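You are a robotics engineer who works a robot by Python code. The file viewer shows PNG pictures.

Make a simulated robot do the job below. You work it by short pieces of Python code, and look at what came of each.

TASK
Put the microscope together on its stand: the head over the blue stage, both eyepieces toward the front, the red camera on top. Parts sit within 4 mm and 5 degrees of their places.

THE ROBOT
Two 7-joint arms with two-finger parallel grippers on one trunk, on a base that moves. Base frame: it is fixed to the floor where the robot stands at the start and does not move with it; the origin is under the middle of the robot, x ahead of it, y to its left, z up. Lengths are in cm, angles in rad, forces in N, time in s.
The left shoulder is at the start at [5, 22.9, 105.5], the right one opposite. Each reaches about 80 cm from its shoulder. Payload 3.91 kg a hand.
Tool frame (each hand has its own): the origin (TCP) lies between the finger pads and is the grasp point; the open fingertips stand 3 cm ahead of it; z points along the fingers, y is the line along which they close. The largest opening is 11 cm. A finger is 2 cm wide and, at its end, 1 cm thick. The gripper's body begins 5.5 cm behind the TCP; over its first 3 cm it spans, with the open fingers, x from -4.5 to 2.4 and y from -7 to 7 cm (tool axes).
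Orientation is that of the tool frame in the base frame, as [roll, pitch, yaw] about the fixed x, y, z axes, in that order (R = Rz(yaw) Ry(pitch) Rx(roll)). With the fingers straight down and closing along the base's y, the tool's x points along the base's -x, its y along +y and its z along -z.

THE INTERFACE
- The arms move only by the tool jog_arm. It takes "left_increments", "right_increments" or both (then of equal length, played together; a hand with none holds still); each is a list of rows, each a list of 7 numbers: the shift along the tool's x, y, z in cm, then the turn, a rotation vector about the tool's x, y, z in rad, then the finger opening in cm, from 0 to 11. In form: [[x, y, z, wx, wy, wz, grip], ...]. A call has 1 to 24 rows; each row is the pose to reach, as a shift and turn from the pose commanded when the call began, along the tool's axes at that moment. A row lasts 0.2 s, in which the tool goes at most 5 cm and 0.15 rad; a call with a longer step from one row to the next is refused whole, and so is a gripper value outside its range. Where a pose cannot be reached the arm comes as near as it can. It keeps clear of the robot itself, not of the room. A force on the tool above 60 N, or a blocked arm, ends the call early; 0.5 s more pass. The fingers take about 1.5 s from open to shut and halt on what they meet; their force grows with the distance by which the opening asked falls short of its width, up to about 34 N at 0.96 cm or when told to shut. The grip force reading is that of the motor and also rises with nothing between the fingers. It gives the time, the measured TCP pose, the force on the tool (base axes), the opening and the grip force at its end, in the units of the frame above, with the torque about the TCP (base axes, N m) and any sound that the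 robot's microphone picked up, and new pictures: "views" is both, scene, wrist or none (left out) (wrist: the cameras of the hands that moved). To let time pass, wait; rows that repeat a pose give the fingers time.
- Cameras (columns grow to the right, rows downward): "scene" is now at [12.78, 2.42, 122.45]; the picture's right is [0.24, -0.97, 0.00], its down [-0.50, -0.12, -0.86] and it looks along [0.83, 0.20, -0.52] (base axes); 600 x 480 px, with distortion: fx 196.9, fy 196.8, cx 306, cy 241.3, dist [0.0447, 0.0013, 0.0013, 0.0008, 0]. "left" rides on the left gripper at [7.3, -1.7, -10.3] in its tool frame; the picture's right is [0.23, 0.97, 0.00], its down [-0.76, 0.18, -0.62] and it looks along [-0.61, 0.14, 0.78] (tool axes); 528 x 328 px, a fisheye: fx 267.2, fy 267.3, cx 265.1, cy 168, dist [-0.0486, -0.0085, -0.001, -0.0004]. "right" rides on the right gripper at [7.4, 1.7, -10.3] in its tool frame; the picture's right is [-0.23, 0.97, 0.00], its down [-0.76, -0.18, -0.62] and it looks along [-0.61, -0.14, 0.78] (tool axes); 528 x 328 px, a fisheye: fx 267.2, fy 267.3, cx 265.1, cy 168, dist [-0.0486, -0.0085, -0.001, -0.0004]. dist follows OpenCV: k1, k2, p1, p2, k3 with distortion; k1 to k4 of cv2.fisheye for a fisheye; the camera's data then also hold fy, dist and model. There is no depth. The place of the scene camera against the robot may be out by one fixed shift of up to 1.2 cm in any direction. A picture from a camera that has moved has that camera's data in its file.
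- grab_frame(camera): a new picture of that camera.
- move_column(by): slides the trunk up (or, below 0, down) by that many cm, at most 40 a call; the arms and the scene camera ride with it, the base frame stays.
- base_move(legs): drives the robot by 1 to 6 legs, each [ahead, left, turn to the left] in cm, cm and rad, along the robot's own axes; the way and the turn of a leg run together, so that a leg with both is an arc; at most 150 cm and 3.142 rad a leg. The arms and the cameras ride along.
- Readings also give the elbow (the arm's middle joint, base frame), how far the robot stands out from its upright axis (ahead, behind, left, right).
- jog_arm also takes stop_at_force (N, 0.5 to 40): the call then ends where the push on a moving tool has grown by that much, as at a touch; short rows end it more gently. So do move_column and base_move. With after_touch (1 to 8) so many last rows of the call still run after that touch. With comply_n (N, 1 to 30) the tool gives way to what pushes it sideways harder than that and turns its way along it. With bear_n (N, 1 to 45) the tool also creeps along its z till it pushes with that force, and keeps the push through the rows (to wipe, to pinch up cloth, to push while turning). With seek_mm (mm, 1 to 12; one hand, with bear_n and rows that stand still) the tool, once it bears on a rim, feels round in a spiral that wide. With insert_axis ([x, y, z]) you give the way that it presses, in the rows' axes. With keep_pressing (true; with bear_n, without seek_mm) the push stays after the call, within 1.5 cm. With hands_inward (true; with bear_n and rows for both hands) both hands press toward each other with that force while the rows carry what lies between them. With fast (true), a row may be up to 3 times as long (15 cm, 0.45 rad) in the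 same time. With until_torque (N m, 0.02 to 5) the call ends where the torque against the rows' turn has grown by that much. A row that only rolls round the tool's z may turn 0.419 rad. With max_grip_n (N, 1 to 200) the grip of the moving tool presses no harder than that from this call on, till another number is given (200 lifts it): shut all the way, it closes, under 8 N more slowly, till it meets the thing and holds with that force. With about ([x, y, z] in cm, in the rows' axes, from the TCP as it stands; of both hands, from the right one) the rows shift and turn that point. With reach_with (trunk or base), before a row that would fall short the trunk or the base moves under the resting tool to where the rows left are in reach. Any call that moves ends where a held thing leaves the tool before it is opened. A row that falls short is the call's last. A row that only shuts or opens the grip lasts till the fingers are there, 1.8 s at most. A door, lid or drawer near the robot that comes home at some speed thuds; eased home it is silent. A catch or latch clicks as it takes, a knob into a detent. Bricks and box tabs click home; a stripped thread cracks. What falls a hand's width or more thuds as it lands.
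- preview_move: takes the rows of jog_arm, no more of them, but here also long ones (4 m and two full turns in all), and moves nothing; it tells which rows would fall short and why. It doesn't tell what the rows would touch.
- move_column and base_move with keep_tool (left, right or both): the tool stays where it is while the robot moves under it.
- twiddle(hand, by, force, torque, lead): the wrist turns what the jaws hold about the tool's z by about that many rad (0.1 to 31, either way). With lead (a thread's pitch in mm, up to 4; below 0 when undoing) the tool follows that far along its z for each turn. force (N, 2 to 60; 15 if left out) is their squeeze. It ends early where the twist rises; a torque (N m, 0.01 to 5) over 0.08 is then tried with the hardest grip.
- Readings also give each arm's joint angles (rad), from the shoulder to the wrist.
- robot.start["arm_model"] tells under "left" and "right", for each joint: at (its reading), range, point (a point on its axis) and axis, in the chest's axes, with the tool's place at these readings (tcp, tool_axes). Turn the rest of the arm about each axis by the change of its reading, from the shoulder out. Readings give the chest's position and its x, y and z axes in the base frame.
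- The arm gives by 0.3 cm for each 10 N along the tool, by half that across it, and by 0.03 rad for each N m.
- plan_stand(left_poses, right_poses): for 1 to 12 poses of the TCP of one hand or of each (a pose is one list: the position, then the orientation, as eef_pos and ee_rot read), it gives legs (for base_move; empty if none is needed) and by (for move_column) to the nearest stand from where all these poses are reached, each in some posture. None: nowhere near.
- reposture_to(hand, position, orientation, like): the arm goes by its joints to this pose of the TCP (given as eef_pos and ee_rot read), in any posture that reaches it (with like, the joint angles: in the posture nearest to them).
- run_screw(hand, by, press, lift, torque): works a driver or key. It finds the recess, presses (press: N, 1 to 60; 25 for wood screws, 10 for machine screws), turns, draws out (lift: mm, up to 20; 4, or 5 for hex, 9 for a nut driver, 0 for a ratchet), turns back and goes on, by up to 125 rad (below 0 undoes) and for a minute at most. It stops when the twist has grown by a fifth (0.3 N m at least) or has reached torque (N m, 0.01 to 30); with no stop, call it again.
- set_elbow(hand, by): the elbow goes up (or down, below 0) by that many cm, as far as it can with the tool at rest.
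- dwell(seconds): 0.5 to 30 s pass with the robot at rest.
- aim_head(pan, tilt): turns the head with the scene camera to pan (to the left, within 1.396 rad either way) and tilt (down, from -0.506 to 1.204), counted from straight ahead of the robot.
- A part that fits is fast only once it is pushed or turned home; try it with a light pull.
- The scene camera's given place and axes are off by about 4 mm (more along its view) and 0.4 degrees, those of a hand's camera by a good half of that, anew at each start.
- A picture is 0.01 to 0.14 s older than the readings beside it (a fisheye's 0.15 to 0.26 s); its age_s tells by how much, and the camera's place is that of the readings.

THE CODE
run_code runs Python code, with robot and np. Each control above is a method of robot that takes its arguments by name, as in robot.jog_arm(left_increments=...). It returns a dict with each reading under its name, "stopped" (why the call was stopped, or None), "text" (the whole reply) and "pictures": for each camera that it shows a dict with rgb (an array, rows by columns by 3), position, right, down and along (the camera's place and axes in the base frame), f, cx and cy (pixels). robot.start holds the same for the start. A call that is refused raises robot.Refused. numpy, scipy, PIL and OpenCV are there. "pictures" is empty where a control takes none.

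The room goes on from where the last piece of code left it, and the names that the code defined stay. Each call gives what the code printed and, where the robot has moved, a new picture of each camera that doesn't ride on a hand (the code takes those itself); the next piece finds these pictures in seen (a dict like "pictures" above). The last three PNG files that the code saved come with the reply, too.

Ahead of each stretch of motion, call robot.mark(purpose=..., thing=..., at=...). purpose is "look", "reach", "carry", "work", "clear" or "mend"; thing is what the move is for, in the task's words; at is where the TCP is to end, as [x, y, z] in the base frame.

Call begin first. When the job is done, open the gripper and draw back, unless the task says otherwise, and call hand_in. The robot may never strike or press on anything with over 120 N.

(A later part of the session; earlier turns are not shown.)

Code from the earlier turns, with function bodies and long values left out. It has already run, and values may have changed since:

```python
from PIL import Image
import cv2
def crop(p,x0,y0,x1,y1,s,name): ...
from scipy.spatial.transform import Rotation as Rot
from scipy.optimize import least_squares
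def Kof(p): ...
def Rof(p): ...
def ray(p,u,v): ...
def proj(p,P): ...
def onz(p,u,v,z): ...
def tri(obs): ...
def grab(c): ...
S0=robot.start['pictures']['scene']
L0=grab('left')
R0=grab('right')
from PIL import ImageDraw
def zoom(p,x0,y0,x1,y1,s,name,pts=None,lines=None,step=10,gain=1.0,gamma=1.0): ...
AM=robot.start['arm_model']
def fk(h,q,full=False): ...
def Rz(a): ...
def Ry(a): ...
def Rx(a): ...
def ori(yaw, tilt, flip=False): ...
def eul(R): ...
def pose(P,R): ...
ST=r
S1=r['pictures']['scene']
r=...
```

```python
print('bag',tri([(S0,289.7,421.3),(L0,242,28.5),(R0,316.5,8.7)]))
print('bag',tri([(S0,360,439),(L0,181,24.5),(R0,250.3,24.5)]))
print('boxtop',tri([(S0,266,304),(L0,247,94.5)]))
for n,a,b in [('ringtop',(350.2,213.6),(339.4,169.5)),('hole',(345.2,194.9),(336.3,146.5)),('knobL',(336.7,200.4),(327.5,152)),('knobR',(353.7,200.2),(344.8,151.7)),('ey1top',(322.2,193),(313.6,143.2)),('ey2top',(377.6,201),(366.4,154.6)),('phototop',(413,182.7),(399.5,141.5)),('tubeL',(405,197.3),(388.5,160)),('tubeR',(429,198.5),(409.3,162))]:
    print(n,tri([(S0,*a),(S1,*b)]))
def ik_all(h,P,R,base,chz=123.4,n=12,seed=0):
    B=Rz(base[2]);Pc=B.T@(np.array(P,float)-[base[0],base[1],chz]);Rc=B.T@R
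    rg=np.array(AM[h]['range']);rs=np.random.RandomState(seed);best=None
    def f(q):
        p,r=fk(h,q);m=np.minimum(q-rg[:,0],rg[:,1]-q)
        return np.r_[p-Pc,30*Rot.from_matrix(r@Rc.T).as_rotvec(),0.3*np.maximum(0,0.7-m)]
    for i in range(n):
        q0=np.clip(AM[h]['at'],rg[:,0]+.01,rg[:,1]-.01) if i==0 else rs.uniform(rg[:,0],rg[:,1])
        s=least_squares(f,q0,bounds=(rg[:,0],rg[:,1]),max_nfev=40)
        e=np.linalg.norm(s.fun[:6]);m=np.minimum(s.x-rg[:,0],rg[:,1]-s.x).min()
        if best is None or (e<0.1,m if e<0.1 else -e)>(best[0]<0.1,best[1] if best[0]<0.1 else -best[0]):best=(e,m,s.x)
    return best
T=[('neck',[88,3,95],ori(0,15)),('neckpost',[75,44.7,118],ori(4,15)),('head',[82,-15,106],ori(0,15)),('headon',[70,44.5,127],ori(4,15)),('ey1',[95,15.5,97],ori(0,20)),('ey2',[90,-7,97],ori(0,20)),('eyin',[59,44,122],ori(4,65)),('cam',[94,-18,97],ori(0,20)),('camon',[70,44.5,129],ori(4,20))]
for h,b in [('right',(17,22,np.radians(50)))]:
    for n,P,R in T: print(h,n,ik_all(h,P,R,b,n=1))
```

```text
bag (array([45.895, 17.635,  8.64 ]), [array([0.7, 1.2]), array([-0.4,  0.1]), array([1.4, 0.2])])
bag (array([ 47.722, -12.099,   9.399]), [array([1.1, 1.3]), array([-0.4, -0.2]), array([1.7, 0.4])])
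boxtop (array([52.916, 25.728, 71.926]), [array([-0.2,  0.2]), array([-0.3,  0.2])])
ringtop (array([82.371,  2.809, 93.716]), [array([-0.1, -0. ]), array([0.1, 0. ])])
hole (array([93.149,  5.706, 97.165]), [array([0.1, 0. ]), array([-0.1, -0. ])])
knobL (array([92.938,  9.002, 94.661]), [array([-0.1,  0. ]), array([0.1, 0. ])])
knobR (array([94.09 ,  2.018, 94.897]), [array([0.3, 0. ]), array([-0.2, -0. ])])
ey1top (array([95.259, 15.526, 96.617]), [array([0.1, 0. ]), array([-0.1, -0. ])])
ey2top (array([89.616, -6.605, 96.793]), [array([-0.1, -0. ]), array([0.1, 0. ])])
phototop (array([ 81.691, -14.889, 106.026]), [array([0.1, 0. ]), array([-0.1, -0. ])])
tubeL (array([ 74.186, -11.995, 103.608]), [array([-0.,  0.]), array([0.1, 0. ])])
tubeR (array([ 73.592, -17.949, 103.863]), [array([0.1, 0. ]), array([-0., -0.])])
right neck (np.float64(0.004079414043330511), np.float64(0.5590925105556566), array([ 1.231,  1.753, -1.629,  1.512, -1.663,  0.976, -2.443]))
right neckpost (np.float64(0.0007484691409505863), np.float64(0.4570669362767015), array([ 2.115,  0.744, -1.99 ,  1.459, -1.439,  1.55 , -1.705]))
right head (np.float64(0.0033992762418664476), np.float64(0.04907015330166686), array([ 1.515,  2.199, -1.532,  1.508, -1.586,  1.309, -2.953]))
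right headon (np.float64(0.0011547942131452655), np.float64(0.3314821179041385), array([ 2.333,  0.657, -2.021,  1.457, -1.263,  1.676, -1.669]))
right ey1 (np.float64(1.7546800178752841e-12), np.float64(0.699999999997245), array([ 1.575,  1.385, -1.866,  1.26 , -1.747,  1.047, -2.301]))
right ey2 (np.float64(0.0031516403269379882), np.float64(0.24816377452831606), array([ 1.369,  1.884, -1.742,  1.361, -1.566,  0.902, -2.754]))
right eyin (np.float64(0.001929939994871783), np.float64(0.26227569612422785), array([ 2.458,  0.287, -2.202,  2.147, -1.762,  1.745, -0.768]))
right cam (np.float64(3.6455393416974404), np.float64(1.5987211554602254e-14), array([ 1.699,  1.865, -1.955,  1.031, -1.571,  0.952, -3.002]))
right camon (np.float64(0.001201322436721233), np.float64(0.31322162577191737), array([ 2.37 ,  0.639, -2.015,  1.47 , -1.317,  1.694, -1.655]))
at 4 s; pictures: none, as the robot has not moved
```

```python
def ik1(h,P,R,base,chz,q0):
    B=Rz(base[2]);Pc=B.T@(np.array(P,float)-[base[0],base[1],chz]);Rc=B.T@R
    rg=np.array(AM[h]['range'])
    def f(q):
        p,r=fk(h,q);m=np.minimum(q-rg[:,0],rg[:,1]-q)
        return np.r_[p-Pc,30*Rot.from_matrix(r@Rc.T).as_rotvec(),0.3*np.maximum(0,0.5-m),0.05*(q-q0)]
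    s=least_squares(f,q0,bounds=(rg[:,0],rg[:,1]),max_nfev=30)
    el=B@fk(h,s.x,True)[2][3]+[base[0],base[1],chz]
    return round(float(np.linalg.norm(s.fun[:6])),2),s.x,el
T=[('neck',[88,4,94],ori(15,22,1)),('neckpost',[74,44.7,118],ori(4,22,1)),('head',[82,-15,105],ori(-5,20,1)),('headon',[70,44.5,125],ori(4,20,1)),('ey1',[95,15.5,97],ori(0,20,1)),('ey2',[90,-7,97],ori(-20,20,1)),('eyin',[57,44,120],ori(4,65,1)),('cam',[94,-18,97],ori(-25,35,1)),('camon',[70,44.5,126],ori(4,35,1))]
for b in [(14.5,23,np.radians(55))]:
    for n,P,R in T: print(n,*ik1('right',P,R,b,123.4,np.array([1.5,1.2,-1.5,1.2,-1.5,1.3,0.7])))
```

```text
neck 0.0 [ 1.379  1.879 -1.843  1.467 -1.594  0.758  0.334] [ 56.48   -9.488 124.313]
neckpost 0.01 [ 2.088  0.95  -1.899  1.626 -1.658  1.633  1.5  ] [ 65.825  14.309 132.503]
head 0.0 [ 1.459  2.287 -1.59   1.436 -1.556  1.136  0.21 ] [ 45.592 -15.555 125.456]
headon 0.0 [ 2.204  0.891 -1.83   1.614 -1.526  1.794  1.526] [ 64.758  14.936 135.412]
ey1 0.0 [ 1.357  1.487 -1.631  1.169 -1.715  1.04   0.722] [ 63.847  -0.017 122.31 ]
ey2 0.0 [ 1.386  1.905 -1.781  1.237 -1.619  0.952  0.714] [ 55.896  -9.974 124.517]
eyin 0.0 [ 2.437  0.404 -2.255  2.268 -1.8    1.809  2.463] [ 56.316  24.023 144.757]
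cam 0.0 [ 1.458  1.879 -1.993  0.932 -1.566  0.628  0.601] [ 56.349  -9.619 123.453]
camon 0.01 [ 2.335  0.865 -1.989  1.768 -1.684  1.732  1.632] [ 63.708  14.266 137.689]
at 4 s; pictures: none, as the robot has not moved
```

```python
def leg_to(x,y,th,cur):
    d=Rz(cur[2]).T[:2,:2]@np.array([x-cur[0],y-cur[1]]);t=th-cur[2]
    M=np.eye(2) if abs(t)<1e-6 else np.array([[np.sin(t),-(1-np.cos(t))],[1-np.cos(t),np.sin(t)]])/t
    a=np.linalg.solve(M,d);return [float(a[0]),float(a[1]),float(t)]
lg=leg_to(14.3,23,np.radians(55),ST['robot x, y, heading']);print(lg)
robot.mark(purpose='reach',thing='microscope head holder',at=[42,54,135.4])
r=robot.base_move(legs=[lg]);print(r['text']);S2a=r['pictures']['scene']
r=robot.aim_head(pan=-0.9,tilt=0.6);ST=r;S2=r['pictures']['scene']
print({k:v for k,v in S2.items() if k!='rgb'})
Image.fromarray(S2a['rgb']).save('a.png')
R2=grab('right');Image.fromarray(R2['rgb']).save('r.png')
```

```text
[24.1905182830031, 14.164206959934704, 0.9569310885968813]
time: 7.2
left_eef_pos: [13.06, 64.59, 144.0]
left_ee_rot: [-3.141, -0.001, -2.195]
left_contact_force: [0.1, 0.1, -0.2]
left_ft_torque: [0.04, -0.01, -0.01]
left_finger_gap: 11.0
left_grasp_force: 0.0
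left_joint angles: [-0.152, 2.508, 0.829, 1.445, -0.595, 2.012, -2.534]
left_elbow: [-11.5, 54.49, 148.67]
right_eef_pos: [42.98, 53.63, 135.3]
right_ee_rot: [3.14, 0.001, -2.197]
right_contact_force: [0.8, -0.2, 0.5]
right_ft_torque: [-0.01, -0.02, -0.02]
right_finger_gap: 11.02
right_grasp_force: 0.1
right_joint angles: [2.162, 0.262, -1.391, 1.293, -1.065, 2.012, -1.941]
right_elbow: [55.99, 30.04, 140.66]
trunk travel left (down, up): [-45.4, 4.9]
robot x, y, heading: [14.71, 22.37, 0.945]
stands out: [45.9, 29.5, 47.6, 35.7]
chest position: [14.84, 22.86, 123.42]
chest axes: [[0.5865, 0.8099, -0.0003], [-0.8099, 0.5865, -0.0004], [-0.0001, 0.0005, 1.0]]
head pan, tilt: [0.201, 0.902]
{'position': array([ 26.6 ,  25.65, 139.79]), 'right': array([ 0.044, -0.999,  0.   ]), 'down': array([-0.563, -0.025, -0.826]), 'along': array([ 0.825,  0.036, -0.564]), 'f': 196.9, 'cx': 306.0, 'cy': 241.3, 'fy': 196.8, 'dist': array([0.045, 0.001, 0.001, 0.001, 0.   ]), 'model': 'radial', 'age_s': 0.03}
at 9 s; pictures: scene, a.png, r.png
```

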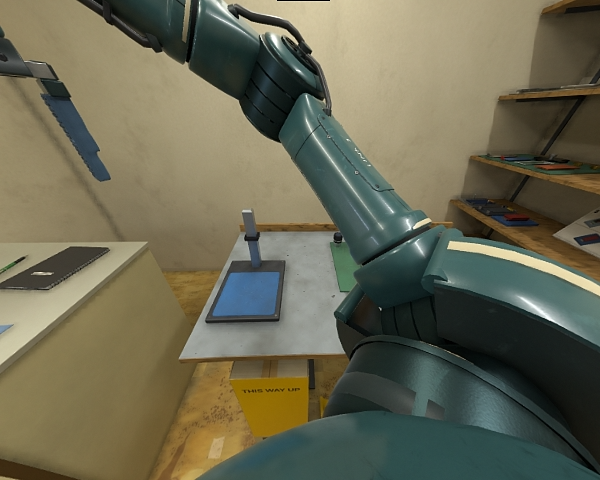

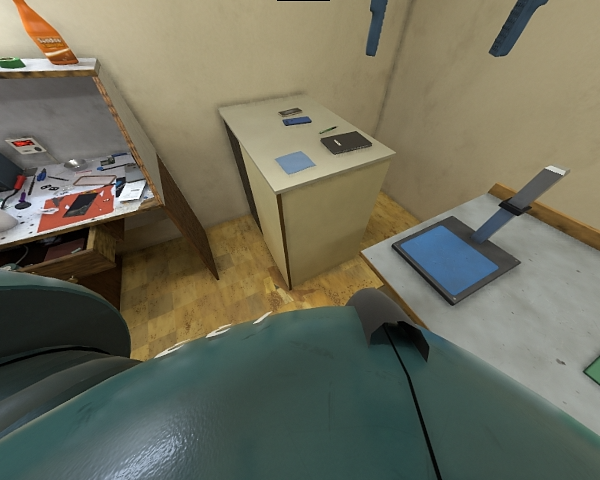

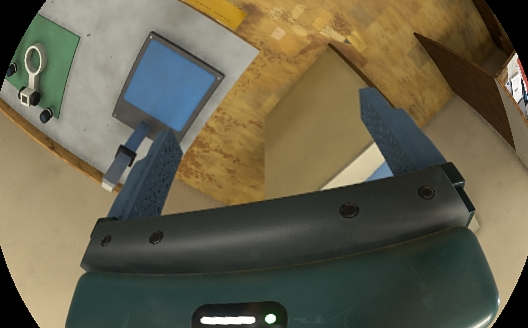

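```python
from scipy.interpolate import CubicSpline, PchipInterpolator
from scipy.spatial.transform import Slerp
def meas(r,h='right'): return np.array(r[h+'_eef_pos'],float),Rot.from_euler('xyz',r[h+'_ee_rot']).as_matrix()
CMD={'right':meas(ST),'left':meas(ST,'left')};GR={'right':11.,'left':11.}
def rows_of(path,h='right'):
    P0,R0_=CMD[h]
    return [[float(v) for v in list(R0_.T@(np.array(P)-P0))+list(Rot.from_matrix(R0_.T@R).as_rotvec())+[g]] for P,R,g in path]
def steps(path,h='right'):
    pp=[CMD[h]]+[(P,R) for P,R,g in path]
    return max(np.linalg.norm(np.array(b[0])-a[0]) for a,b in zip(pp,pp[1:])),max(Rot.from_matrix(a[1].T@b[1]).magnitude() for a,b in zip(pp,pp[1:]))
def prev(path,h='right'):
    print(len(path),steps(path,h));print(robot.preview_move(**{h+'_increments':rows_of(path,h)})['text'])
LOG=[]
def run(path,h='right',**kw):
    global ST
    r=robot.jog_arm(**{h+'_increments':rows_of(path,h)},**kw);ST=r
    P,R=meas(r,h);GR[h]=path[-1][2]
    CMD[h]=(np.array(path[-1][0],float),path[-1][1])
    print('stopped:',r['stopped'],'| meas-cmd',P-CMD[h][0],np.degrees(Rot.from_matrix(R@CMD[h][1].T).as_rotvec()))
    if r['stopped'] or any(k in kw for k in('bear_n','comply_n')): CMD[h]=(P,R)
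    o='left' if h=='right' else 'right'
    print('\n'.join(l for l in r['text'].split('\n') if not l.startswith((o+'_','stands','chest ax','head pan','trunk'))))
    LOG.append((r,CMD[h]));return r
def ease(t): return t*t*(3-2*t)
P0,R0c=CMD['right'];print(P0,eul(R0c))
y0=np.degrees(eul(R0c)[2])+180
W1=np.array([80,7,119.])
path=[]
for i in range(1,25):
    t=i/24;s=0.5*t+0.5*ease(t)
    P=(1-s)**2*P0+2*s*(1-s)*np.array([72,40,134.])+s*s*W1
    R=Rz(np.radians(15))@Ry(-np.radians(25*t))@Rz(np.radians(-15))@ori(y0+(-140-y0)*t,0)
    path.append((P,R,11.))
prev(path)
```

```text
[ 43.    53.6  135.31] [ 3.14   0.001 -2.197]
24 (np.float64(3.2374246035921788), 0.14235842558802886)
right hand would fall short: row 18, 19, 20, 21, 22, 23 (row 18: joint 1, 6 at its end (1 is at the shoulder); short by 2.4 cm and 0.105 rad; another posture of the arm reaches the last pose; with reach_with the robot looks for a place from which the rows are in reach)
at 9 s; pictures: scene
```

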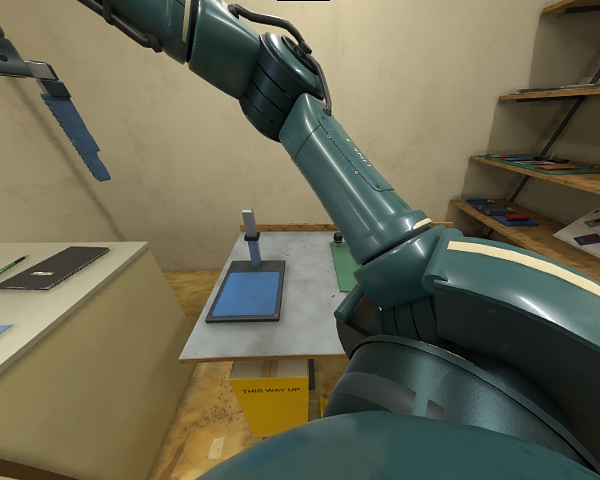

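```python
def chest(r=None):
    r=r or ST;return np.array(r['chest position'],float),np.array(r['chest axes'],float).T
def fkw(h,q):
    c,B=chest();P,R,pts=fk(h,q,True);return B@P+c,B@R,pts@B.T+c
def ik2(h,P,R,q0,ez=None):
    rg=np.array(AM[h]['range']);q0=np.clip(np.array(q0,float),rg[:,0]+1e-3,rg[:,1]-1e-3)
    def f(q):
        p,r,pts=fkw(h,q)
        return np.r_[p-P,30*Rot.from_matrix(r@R.T).as_rotvec(),0.02*(q-q0),0 if ez is None else 0.03*(pts[3][2]-ez)]
    s=least_squares(f,q0,bounds=(rg[:,0],rg[:,1]),max_nfev=30)
    return round(float(np.linalg.norm(s.fun[:6])),2),s.x,fkw(h,s.x)[2][3]
qn=[0.3,0.9,-0.5,1.4,-1.5,1.2,0.7]
T=[('W1',[84,3,112],ori(15,28,1),(104,110,116)),('knobs',[93,5.7,95],ori(15,28,1),(104,110,116)),('post',[78.5,45,120],ori(4,28,1),(116,122,128)),('head',[82,-15,105],ori(-5,25,1),(104,110,116)),('headon',[72,44.5,125],ori(4,25,1),(116,122,128)),('eyin',[57,44,120],ori(4,65,1),(110,122,134)),('cam',[94,-18,97],ori(-25,35,1),(108,116))]
for n,P,R,ezs in T:
    for ez in ezs: print(n,*ik2('right',np.array(P,float),R,qn,ez))
```

```text
W1 0.0 [-0.108  0.904  1.187  1.784 -2.415  2.007 -0.021] [ 56.327  -2.425 105.724]
W1 0.0 [-0.543  0.99   1.317  1.784 -2.138  1.797  0.167] [ 53.774  -8.451 109.972]
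W1 0.0 [-1.026  1.031  1.51   1.784 -1.917  1.558  0.285] [ 51.621 -12.528 115.941]
knobs 0.0 [-0.099  0.852  0.814  1.332 -2.449  1.395 -0.058] [ 55.691  -1.219 104.055]
knobs 0.0 [-0.436  1.057  0.72   1.332 -2.142  1.178  0.142] [ 56.032  -6.467 110.001]
knobs 0.0 [-0.8    1.225  0.757  1.332 -1.907  0.969  0.257] [ 57.06   -8.446 115.954]
post 0.01 [ 1.421  0.823 -0.897  1.502 -2.275  2.007  1.21 ] [ 66.89   18.71  121.336]
post 0.0 [ 1.453  0.839 -0.949  1.502 -2.239  1.986  1.229] [ 66.99   18.328 121.982]
post 0.0 [ 1.784  0.921 -1.456  1.502 -1.956  1.785  1.352] [ 66.992  15.754 127.937]
head 0.0 [-0.317  0.794  1.571  1.529 -2.608  1.852 -0.202] [ 51.679  -5.442 104.125]
head 0.0 [-0.847  0.798  1.551  1.529 -2.173  1.591  0.079] [ 46.58  -12.613 109.997]
head 0.0 [-1.152  0.803  1.542  1.529 -1.959  1.398  0.183] [ 44.782 -15.276 115.188]
headon 0.02 [ 1.818  0.873 -1.311  1.607 -1.862  2.007  1.465] [ 66.672  16.981 129.143]
headon 0.01 [ 1.818  0.873 -1.312  1.607 -1.861  2.007  1.465] [ 66.67   16.982 129.152]
headon 0.0 [ 1.819  0.872 -1.312  1.607 -1.861  2.007  1.465] [ 66.668  16.983 129.162]
eyin 0.03 [ 2.238  0.488 -2.054  2.251 -1.907  2.007  2.402] [ 60.19   24.267 140.141]
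eyin 0.02 [ 2.238  0.488 -2.055  2.251 -1.907  2.007  2.402] [ 60.18   24.271 140.153]
eyin 0.01 [ 2.239  0.488 -2.055  2.251 -1.906  2.007  2.403] [ 60.17   24.274 140.164]
cam 0.0 [-0.319  0.972  1.196  0.967 -2.641  1.178  0.226] [ 55.42   -5.644 108.061]
cam 0.0 [-0.964  1.13   1.06   0.967 -2.094  0.923  0.523] [ 54.367 -10.714 115.97 ]
at 9 s; pictures: none, as the robot has not moved
```

```python
W1=np.array([80,3,114.])
path=[]
for i in range(1,25):
    t=i/24;s=0.5*t+0.5*ease(t)
    P=(1-s)**2*P0+2*s*(1-s)*np.array([63,35,116.])+s*s*W1
    R=Rz(np.radians(15))@Ry(-np.radians(28*(1-(1-t)**2)))@Rz(np.radians(-15))@ori(y0+(-140-y0)*t,0)
    path.append((P,R,11.))
prev(path)
seq=path[2::3]+[(np.array(P,float),R,11.) for P,R in [([93,5.7,95],ori(15,28,1)),([90,10,104],ori(15,28,1)),([80,32,118],ori(4,28,1)),([78.5,45,120],ori(4,28,1)),([78.5,45,110],ori(4,28,1)),([76,45,120],ori(4,28,1)),([76,10,112],ori(0,28,1)),([78,-15,112],ori(-5,28,1)),([82,-15,105],ori(-5,28,1)),([78,10,114],ori(0,28,1)),([72,44.5,125],ori(4,28,1))]]
prev(seq)
```

```text
24 (np.float64(3.4521395148394896), 0.14672284744938047)
right hand would fall short: row 23 (row 23: joint 7 at its end (1 is at the shoulder); short by 1.3 cm and 3.456 rad; another posture of the arm reaches the last pose; with reach_with the robot looks for a place from which the rows are in reach)
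19 (np.float64(36.704904304465906), 0.43845786153427396)
right hand would fall short: row 8 (row 8: joint 7 at its end (1 is at the shoulder); short by 3.4 cm and 3.299 rad; another posture of the arm reaches the last pose; with reach_with the robot looks for a place from which the rows are in reach)
at 9 s; pictures: scene
```

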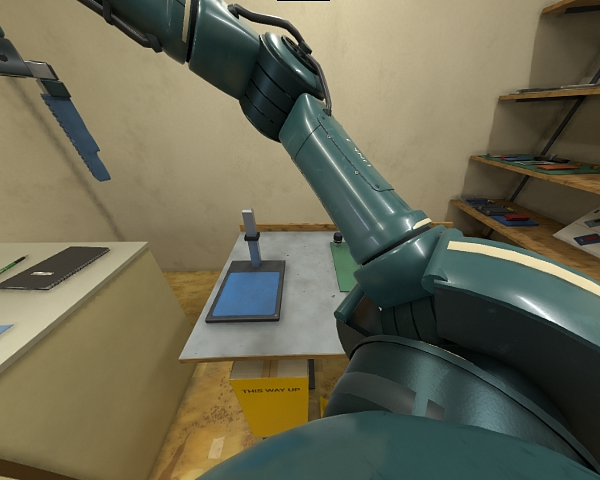

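```python
def rows_of(path,h='right'):
    P0,R0_=CMD[h];out=[];pw=np.zeros(3)
    for P,R,g in path:
        w=Rot.from_matrix(R0_.T@R).as_rotvec();n=np.linalg.norm(w)
        if n>1:
            w2=w*(n-2*np.pi)/n
            if np.linalg.norm(w2-pw)<np.linalg.norm(w-pw): w=w2
        pw=w;out.append([float(v) for v in list(R0_.T@(np.array(P)-P0))+list(w)+[g]])
    return out
prev(path);prev(seq)
```

```text
24 (np.float64(3.4521395148394896), 0.14672284744938047)
every row is in reach
19 (np.float64(36.704904304465906), 0.43845786153427396)
every row is in reach
at 9 s; pictures: scene
```

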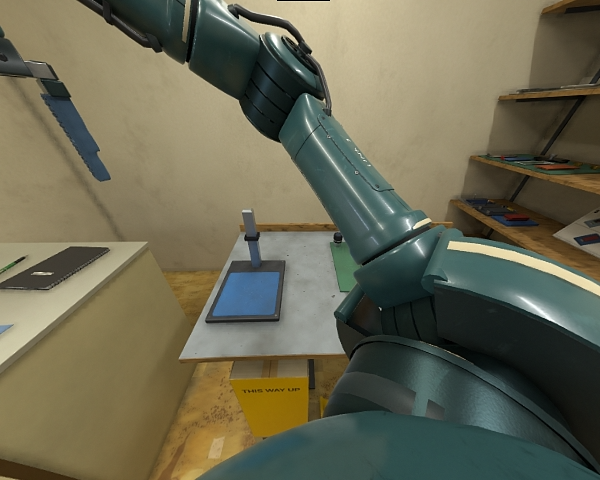

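```python
W1=np.array([84,3,112.])
path=[]
for i in range(1,25):
    t=i/24;s=0.5*t+0.5*ease(t)
    P=(1-s)**2*P0+2*s*(1-s)*np.array([64,33,118.])+s*s*W1
    R=Rz(np.radians(15))@Ry(-np.radians(28*(1-(1-t)**2)))@Rz(np.radians(-15))@ori(y0+(-142-y0)*t,0)
    path.append((P,R,11.))
t=robot.preview_move(right_increments=rows_of(path))['text'];print(t,steps(path))
if t.startswith('every'):
    robot.mark(purpose='reach',thing='microscope head holder',at=W1.tolist())
    r=run(path);R3=grab('right');zoom(R3,0,0,528,328,2.5,'a.png',step=20)
```

```text
every row is in reach (np.float64(3.604587889373969), 0.14812221854190225)
stopped: None | meas-cmd [ 0.14 -0.1   0.21] [0.169 0.061 0.085]
time: 14.1
right_eef_pos: [84.14, 2.9, 112.21]
right_ee_rot: [2.94, -0.448, 0.71]
right_contact_force: [-0.6, 0.1, 0.7]
right_ft_torque: [0.01, -0.01, 0.02]
right_finger_gap: 11.02
right_grasp_force: 0.0
right_joint angles: [2.307, 2.117, -1.703, 1.775, -1.991, 1.656, -0.164]
right_elbow: [52.86, -11.41, 113.75]
right joints allow a turn about the tool's z of: [3.316, -2.793]
robot x, y, heading: [14.72, 22.39, 0.945]
chest position: [14.87, 22.84, 123.45]
at 14 s; pictures: scene, a.png
```

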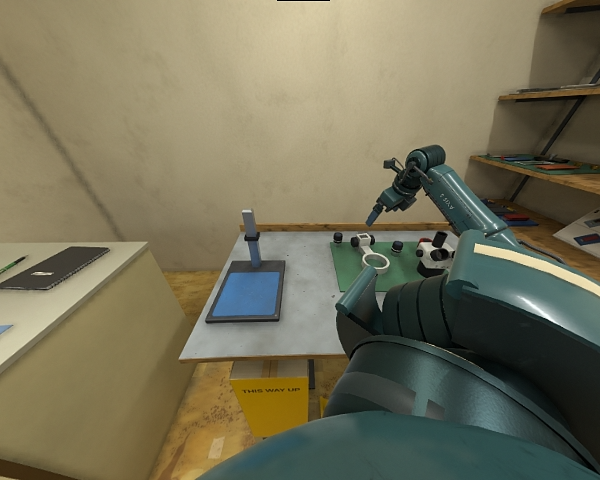

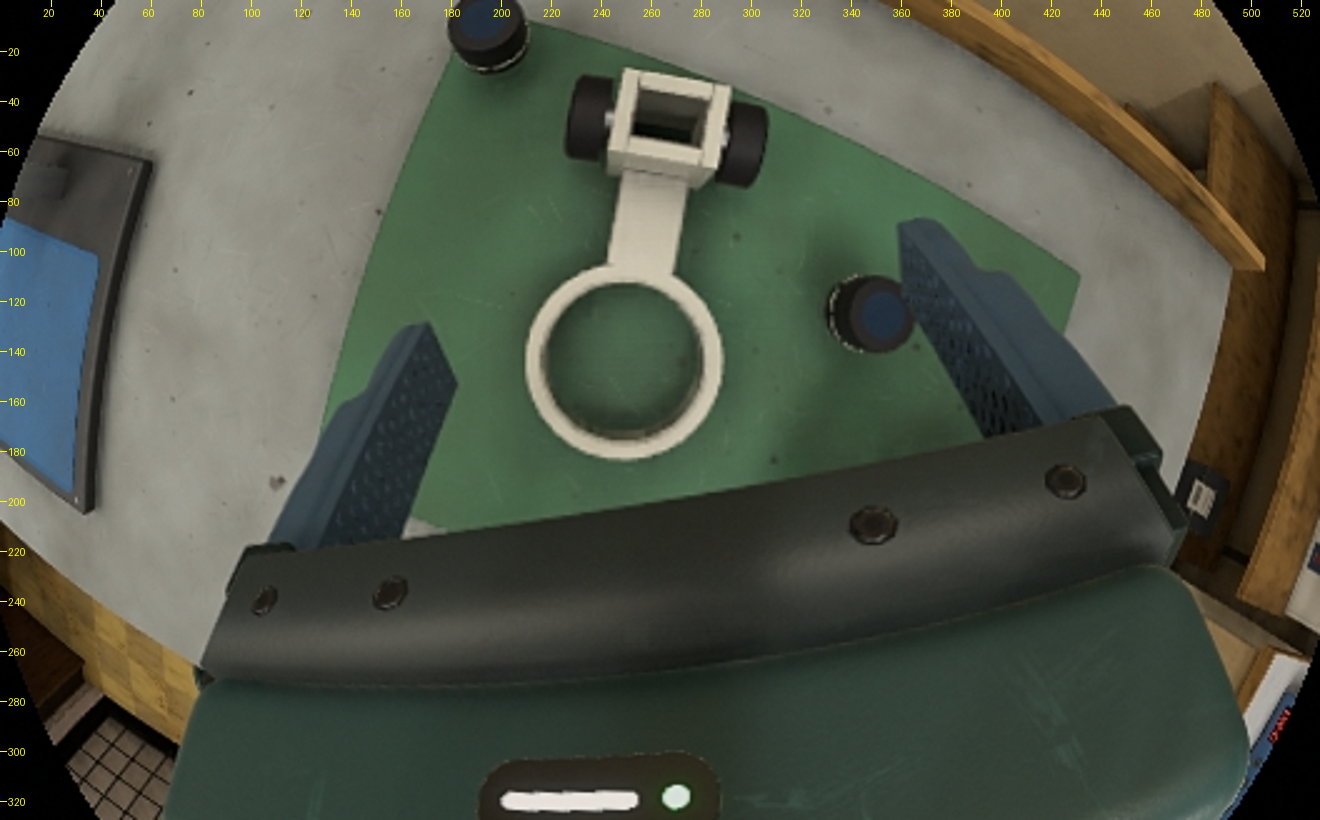

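```python
def grabn(c,n=4):
    ps=[grab(c) for i in range(n)];p=dict(ps[-1]);p['rgb']=np.mean([q['rgb'].astype(float) for q in ps],0).round().astype(np.uint8);p['tcp']=meas(ST);p['cmd']=CMD['right'];return p
R3=grabn('right');S3=grabn('scene')
zoom(R3,200,15,320,125,9,'a.png')
zoom(S3,325,225,460,295,10,'b.png')
zoom(S3,200,200,295,328,8,'c.png')
print({k:v for k,v in R3.items() if k!='rgb'})
```

```text
{'position': array([ 85.61,   4.48, 124.9 ]), 'right': array([ 0.404, -0.912,  0.076]), 'down': array([-0.904, -0.385,  0.188]), 'along': array([-0.142, -0.144, -0.979]), 'f': 267.2, 'cx': 265.1, 'cy': 168.0, 'fy': 267.3, 'dist': array([-0.049, -0.009, -0.001, -0.   ]), 'model': 'fisheye', 'age_s': 0.19, 'tcp': (array([ 84.14,   2.9 , 112.21]), array([[ 0.684,  0.573,  0.452],
       [ 0.588, -0.8  ,  0.125],
       [ 0.433,  0.18 , -0.883]])), 'cmd': (array([ 84.,   3., 112.]), array([[ 0.684,  0.571,  0.453],
       [ 0.588, -0.8  ,  0.122],
       [ 0.432,  0.183, -0.883]]))}
at 14 s; pictures: a.png, b.png, c.png
```

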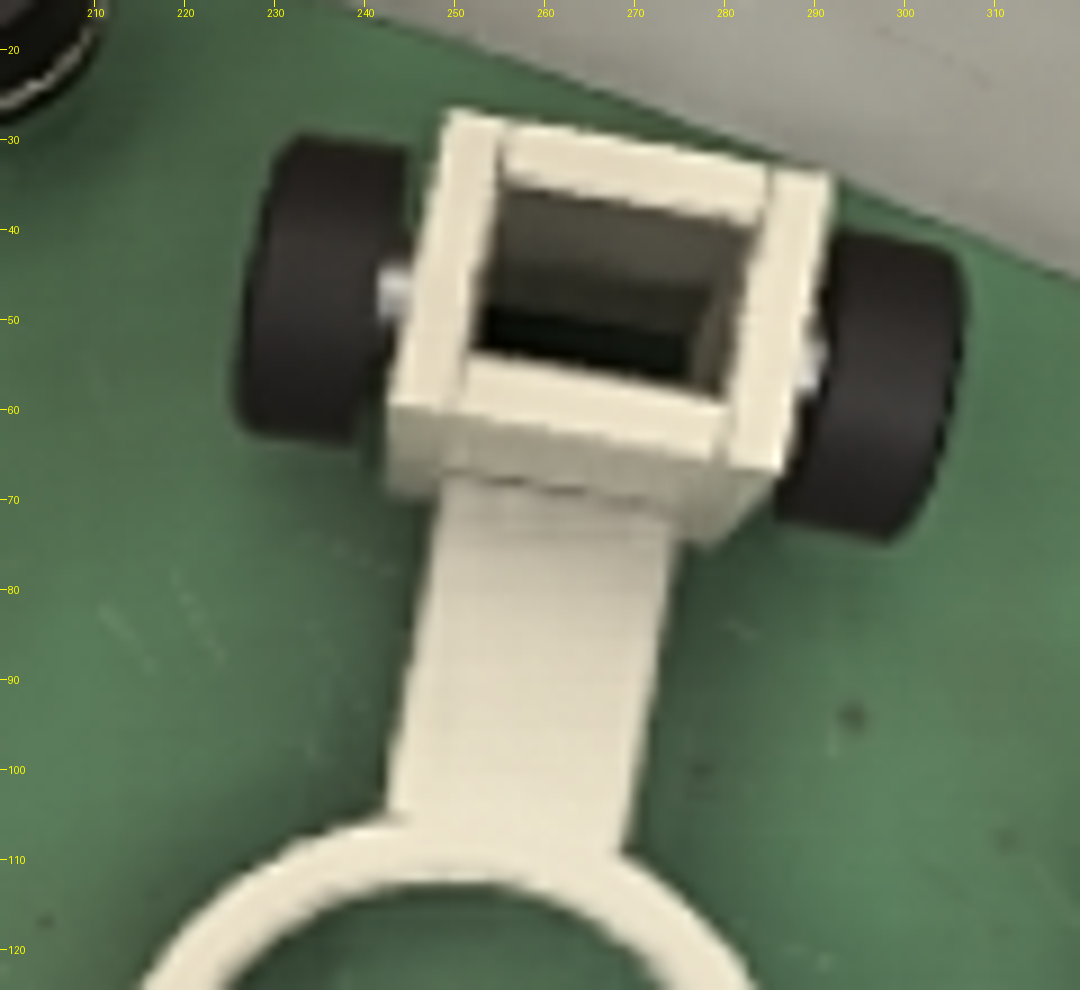

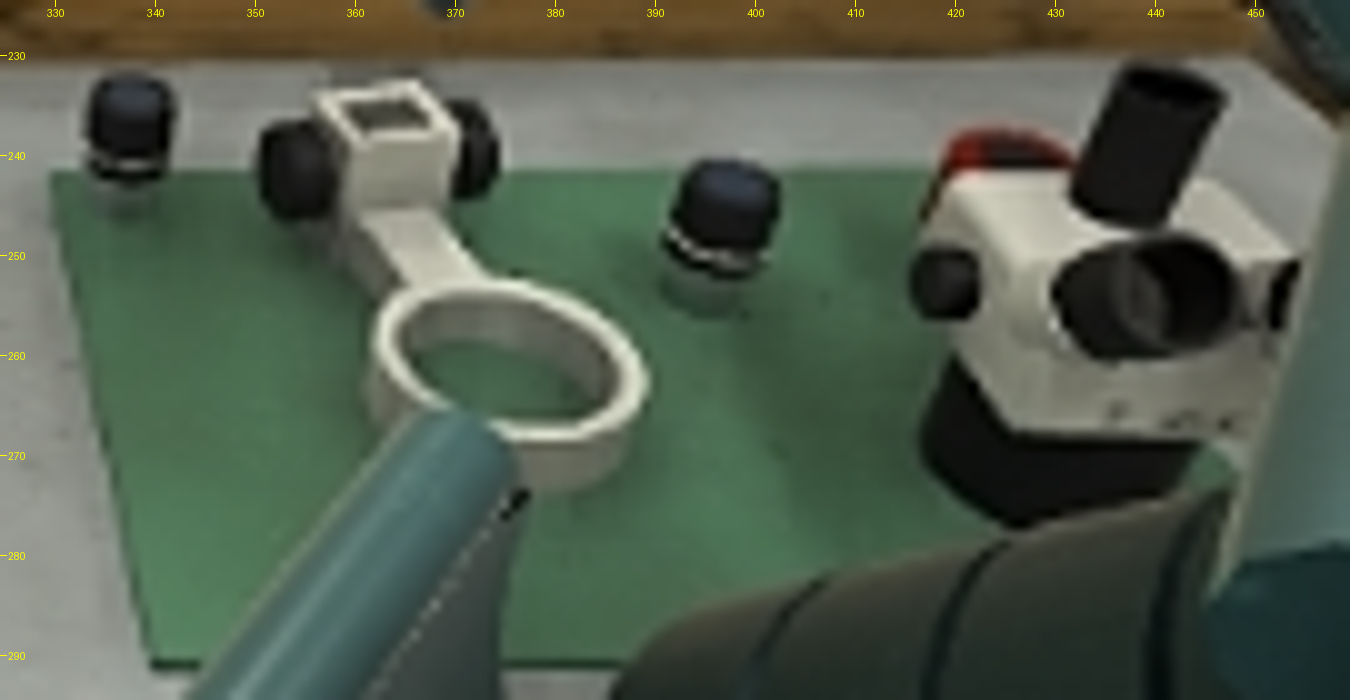

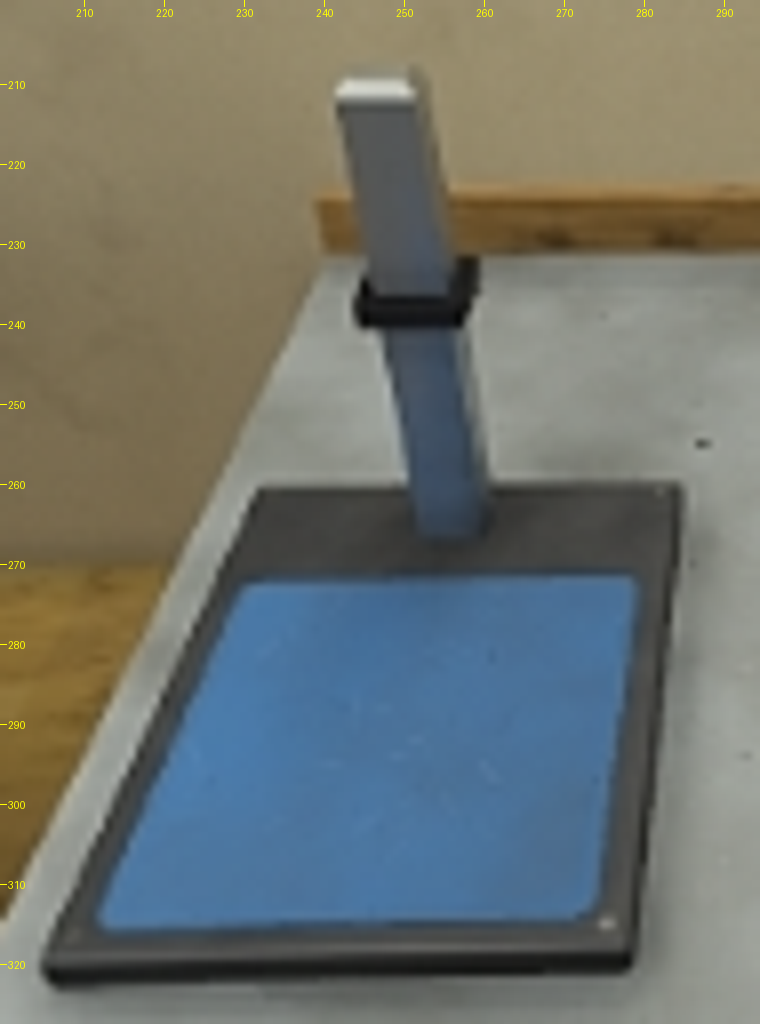

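```python
def zp(x0,y0,s): return lambda X,Y:(x0+X/s-.5,y0+Y/s-.5)
a=zp(200,15,9);b=zp(325,225,10)
obs={'BL':(a(449,108),b(312,94)),'BR':(a(833,175),b(417,82)),'FR':(a(783,470),b(458,132)),'FL':(a(391,402),b(350,145))}
X={}
for k,(u,v) in obs.items():
    X[k],e=tri([(R3,*u),(S3,*v)]);print(k,X[k],e)
print('ring',tri([(R3,249,143.5),(S3,375.5,260),(S1,339.4,169.5),(S0,350.2,213.6)]))
print('hole',tri([(R3,267.5,46.5),(S3,363.1,235.8),(S1,336.3,146.5),(S0,345.2,194.9)]))
print('stageBR',tri([(R3,38.5,102),(S3,279,271.3),(S0,257.6,214),(L0,268,220.6)]))
print('stageFR',tri([(R3,28.5,195),(S3,274,314.3),(S0,237.3,235),(L0,281.6,169.7)]))
def topview(p,c,yaw,z,half,res,name,gain=1.0,gamma=1.0,circles=(),grid=1):
    # picture up = yaw direction, picture left = +lateral
    n=int(2*half*res);g=(np.arange(n)+.5)/res-half
    A,Bv=np.meshgrid(-g,-g,indexing='ij');e=np.array([np.cos(np.radians(yaw)),np.sin(np.radians(yaw))]);l=np.array([-e[1],e[0]])
    P=np.stack([c[0]+A*e[0]+Bv*l[0],c[1]+A*e[1]+Bv*l[1],np.full_like(A,z)],-1).reshape(-1,3)
    uv=proj(p,P).reshape(n,n,2).astype(np.float32)
    im=cv2.remap(p['rgb'],uv[...,0],uv[...,1],cv2.INTER_CUBIC)
    im=Image.fromarray(np.clip(255*(np.clip(im*gain,0,255)/255)**gamma,0,255).astype(np.uint8));d=ImageDraw.Draw(im)
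    for k in np.arange(-int(half),int(half)+1,grid):
        t=(half-k)*res;d.text((t,2),str(k),fill='yellow');d.text((2,t),str(k),fill='yellow')
        for m in np.arange(-int(half),int(half)+1,grid):
            s=(half-m)*res;d.ellipse([t-1,s-1,t+1,s+1],fill='red')
    for (x,y,rr) in circles: d.ellipse([(half-y-rr)*res,(half-x-rr)*res,(half-y+rr)*res,(half-x+rr)*res],outline='cyan')
    im.save(name)
C=[onz(R3,*obs[k][0],97.0) for k in obs];print(np.array(C),np.mean(C,0))
rc=onz(R3,249,143.5,93.5);print(rc,np.degrees(np.arctan2(*(np.mean(C,0)-rc)[1::-1])),np.linalg.norm((np.mean(C,0)-rc)[:2]))
topview(R3,rc,14,93.5,14,40,'a.png')
```

```text
BL [95.077  8.339 97.151] [array([-1.1, -1.2]), array([0.4, 0.2])]
BR [96.268  3.868 97.118] [array([-1.4, -1.4]), array([0.6, 0.2])]
FR [92.486  2.991 97.18 ] [array([-2.1, -1.9]), array([0.8, 0.2])]
FL [91.337  7.429 97.175] [array([-1.6, -1.6]), array([0.6, 0.2])]
ring (array([83.064,  2.827, 93.48 ]), [array([-0. , -0.6]), array([0.2, 0.7]), array([ 0.1, -0.4]), array([-0.1, -0.1])])
hole (array([93.742,  5.677, 97.009]), [array([-1.7, -1.5]), array([0.3, 0.5]), array([ 0.1, -0.3]), array([ 0.3, -0. ])])
stageBR (array([76.477, 37.12 , 92.554]), [array([1.1, 0.8]), array([0.2, 0.8]), array([ 0.1, -0.1]), array([1. , 1.7])])
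stageFR (array([59.883, 36.026, 92.302]), [array([1.2, 1.3]), array([-0.4,  0.5]), array([0.1, 0.4]), array([0.7, 2.3])])
[[95.043  8.188 97.   ]
 [96.226  3.659 97.   ]
 [92.427  2.696 97.   ]
 [91.275  7.217 97.   ]] [93.743  5.44  97.   ]
[83.003  2.796 93.5  ] 13.829202229107867 11.06044136875337
at 14 s; pictures: a.png
```

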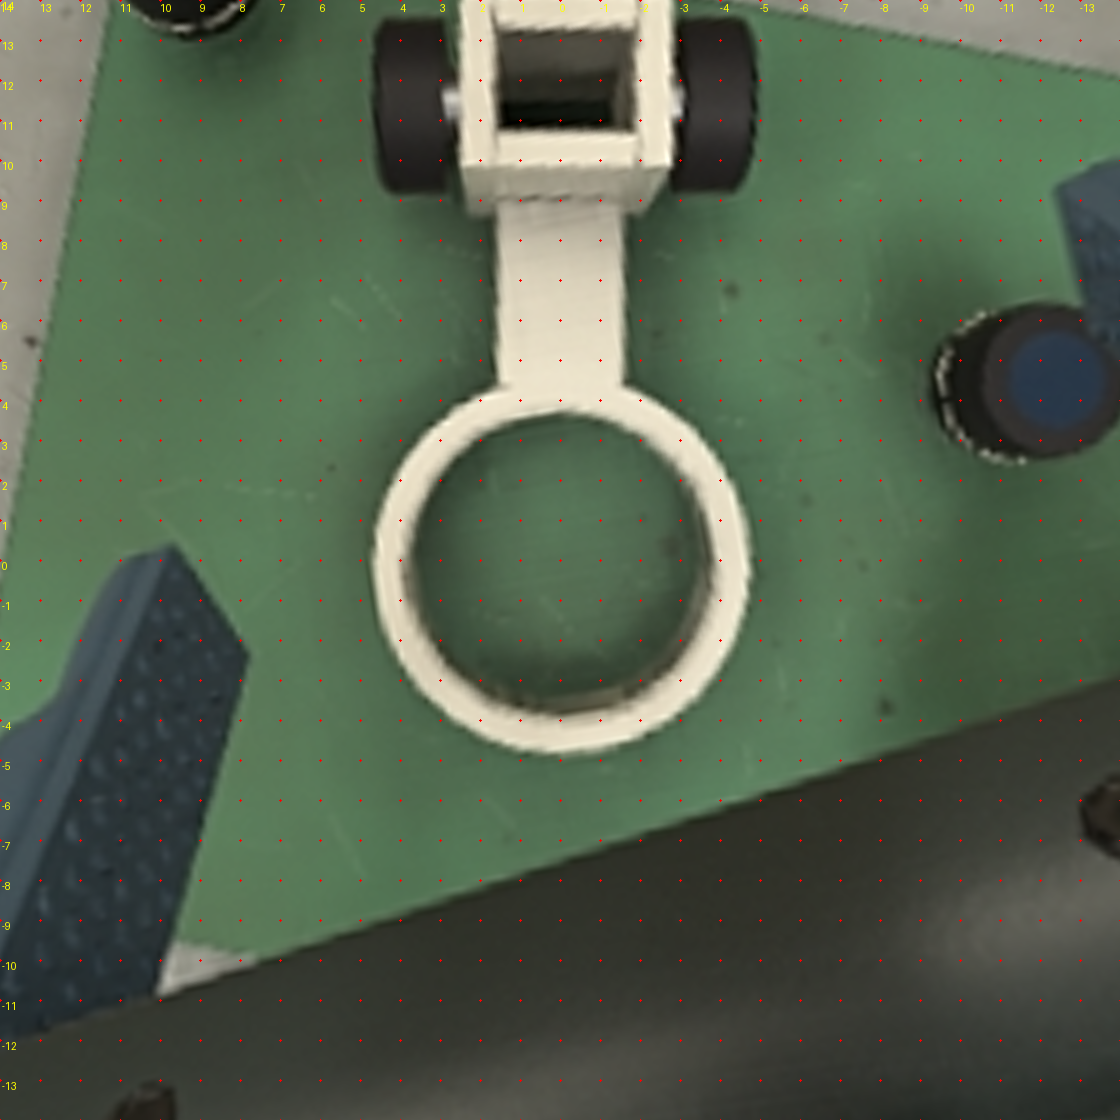

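```python
def line(P1,R1,g,n,start=None,h='right',g0=None,e=ease):
    Pa,Ra=start if start is not None else CMD[h];g0=GR[h] if g0 is None else g0
    w=Rot.from_matrix(Ra.T@R1).as_rotvec();out=[]
    for i in range(1,n+1):
        s=e(i/n);out.append((Pa+(np.array(P1)-Pa)*s,Ra@Rot.from_rotvec(w*s).as_matrix(),g0+(g-g0)*min(1,i/n*1.3)))
    return out
def ev(yaw): return np.array([np.cos(np.radians(yaw)),np.sin(np.radians(yaw)),0])
Rg=ori(14,15,1);G=np.array([83.0,2.8,94.6])+6.2*ev(14)
Pp=G-6*Rg[:,2]
path=line(Pp,Rg,5.6,8);prev(path+[(G,Rg,5.6),(G+[0,0,8],Rg,5.6),(np.array([76,30,119]),ori(4,15,1),5.6),(np.array([74.8,45.4,120]),ori(4,15,1),5.6),(np.array([74.8,45.4,108]),ori(4,15,1),5.6)])
robot.mark(purpose='reach',thing='microscope head holder',at=G.tolist())
r=run(path);R4=grabn('right');zoom(R4,0,0,528,328,2.5,'a.png',step=20)
```

```text
13 (np.float64(33.149151604421206), 0.17453292519943292)
every row is in reach
stopped: None | meas-cmd [ 0.151 -0.024  0.174] [0.088 0.01  0.004]
time: 16.2
right_eef_pos: [87.66, 3.9, 100.57]
right_ee_rot: [-3.14, -0.262, 0.244]
right_contact_force: [-0.1, 0.2, -0.6]
right_ft_torque: [0.0, 0.01, -0.02]
right_finger_gap: 5.73
right_grasp_force: 0.1
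right_joint angles: [2.361, 2.004, -2.108, 1.478, -1.955, 1.482, 0.234]
right_elbow: [55.57, -9.12, 114.64]
right joints allow a turn about the tool's z of: [2.967, -3.142]
robot x, y, heading: [14.72, 22.39, 0.945]
chest position: [14.86, 22.83, 123.4]
at 16 s; pictures: scene, a.png
```

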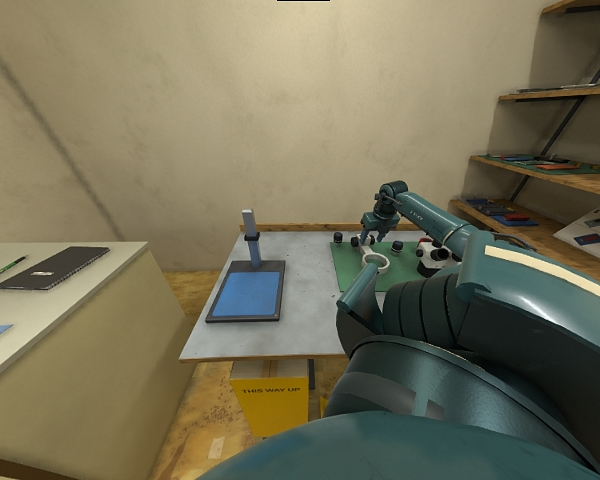

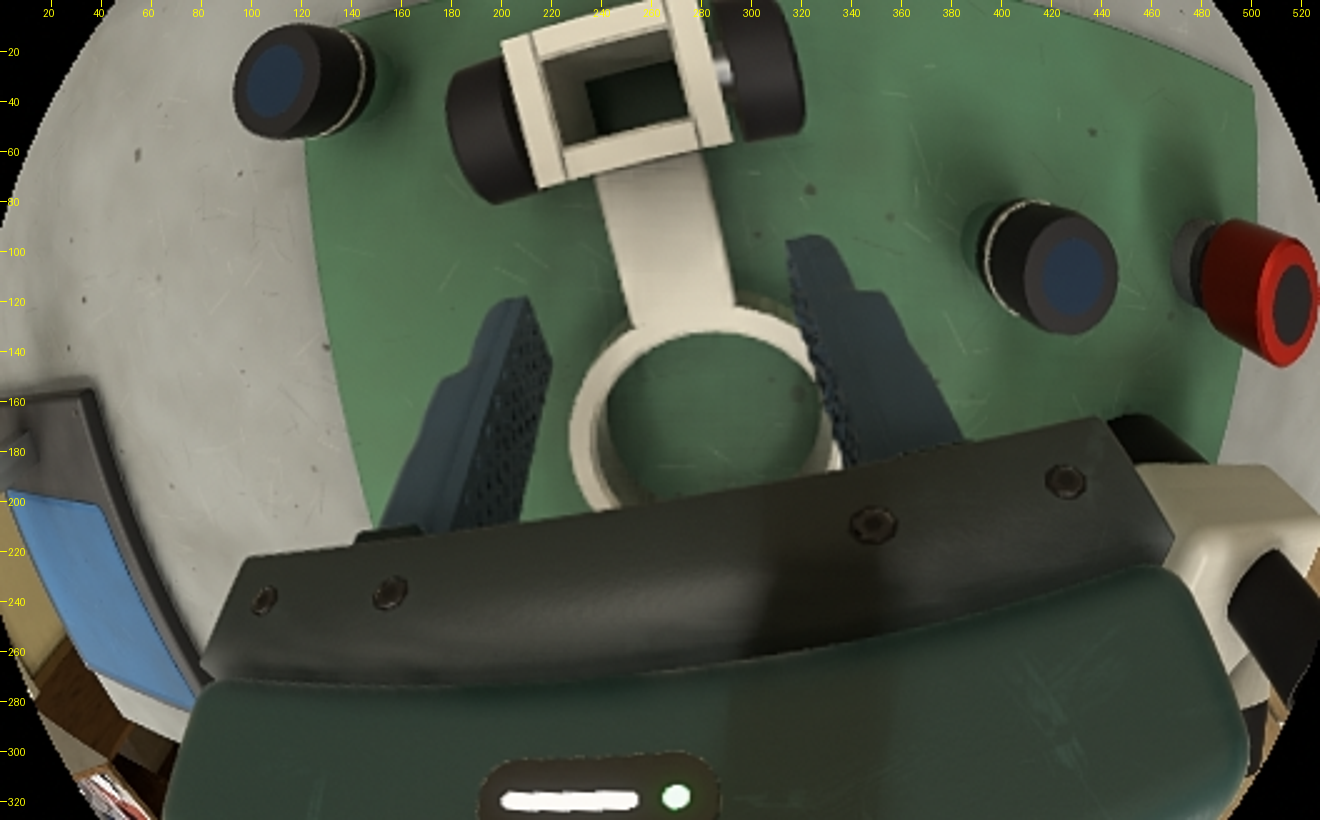

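```python
def toolcam(p):
    P,R=p['tcp'];q=dict(p);q['position']=R.T@(p['position']-P)
    for k in('right','down','along'):q[k]=R.T@p[k]
    return q
for p in (R3,R4):
    q=toolcam(p);print(q['position'],q['right'],q['down'],q['along'])
def fing(g): return [np.array([[-1,s*g/2,0],[-1,s*g/2,3],[1,s*g/2,3],[1,s*g/2,0],[1,s*g/2,3],[1,s*(g/2+1),3]]) for s in(-1,1)]
zoom(R4,170,80,370,210,6,'a.png',lines=[proj(toolcam(R4),l) for l in fing(5.73)])
zoom(R3,130,75,420,205,5,'b.png',lines=[proj(toolcam(R3),l) for l in fing(11.02)])
zoom(R4,170,0,340,100,8,'c.png')
def blob(p,u,v,r=4):
    a=p['rgb'].astype(float).mean(2);u=int(round(u));v=int(round(v));w=a[v-r:v+r+1,u-r:u+r+1];w=np.clip(np.median(w)-w-0.3*(np.median(w)-w.min()),0,None)
    yy,xx=np.mgrid[-r:r+1,-r:r+1];return u+(w*xx).sum()/w.sum(),v+(w*yy).sum()/w.sum()
print('spot',tri([(R3,*blob(R3,294,94)),(R4,*blob(R4,323.5,75.5))]))
print('tab',tri([(R3,*blob(R3,75.5,36.5)),(R4,*blob(R4,33,119.5))]))
print('tab',tri([(R3,*blob(R3,151,84.5,3)),(R4,*blob(R4,130,138.5,3))]))
print('matc',tri([(R3,432,109.5),(R4,501,34)]))
```

```text
[  7.43    1.869 -10.344] [-0.227  0.974  0.002] [-0.763 -0.176 -0.623] [-0.606 -0.143  0.783]
[  7.337   1.711 -10.325] [-0.229  0.973 -0.002] [-0.761 -0.18  -0.623] [-0.607 -0.141  0.782]
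spot (array([91.044, -0.15 , 90.687]), [array([0.4, 0.1]), array([-0.6,  0. ])])
tab (array([88.141, 36.125, 89.986]), [array([0.1, 0.8]), array([-0.6, -0.6])])
tab (array([84.971, 18.146, 89.737]), [array([0.2, 0.3]), array([-0.4, -0.2])])
matc (array([100.055, -21.488,  90.662]), [array([ 0.5, -0.5]), array([-0.3,  0.8])])
at 16 s; pictures: a.png, b.png, c.png
```

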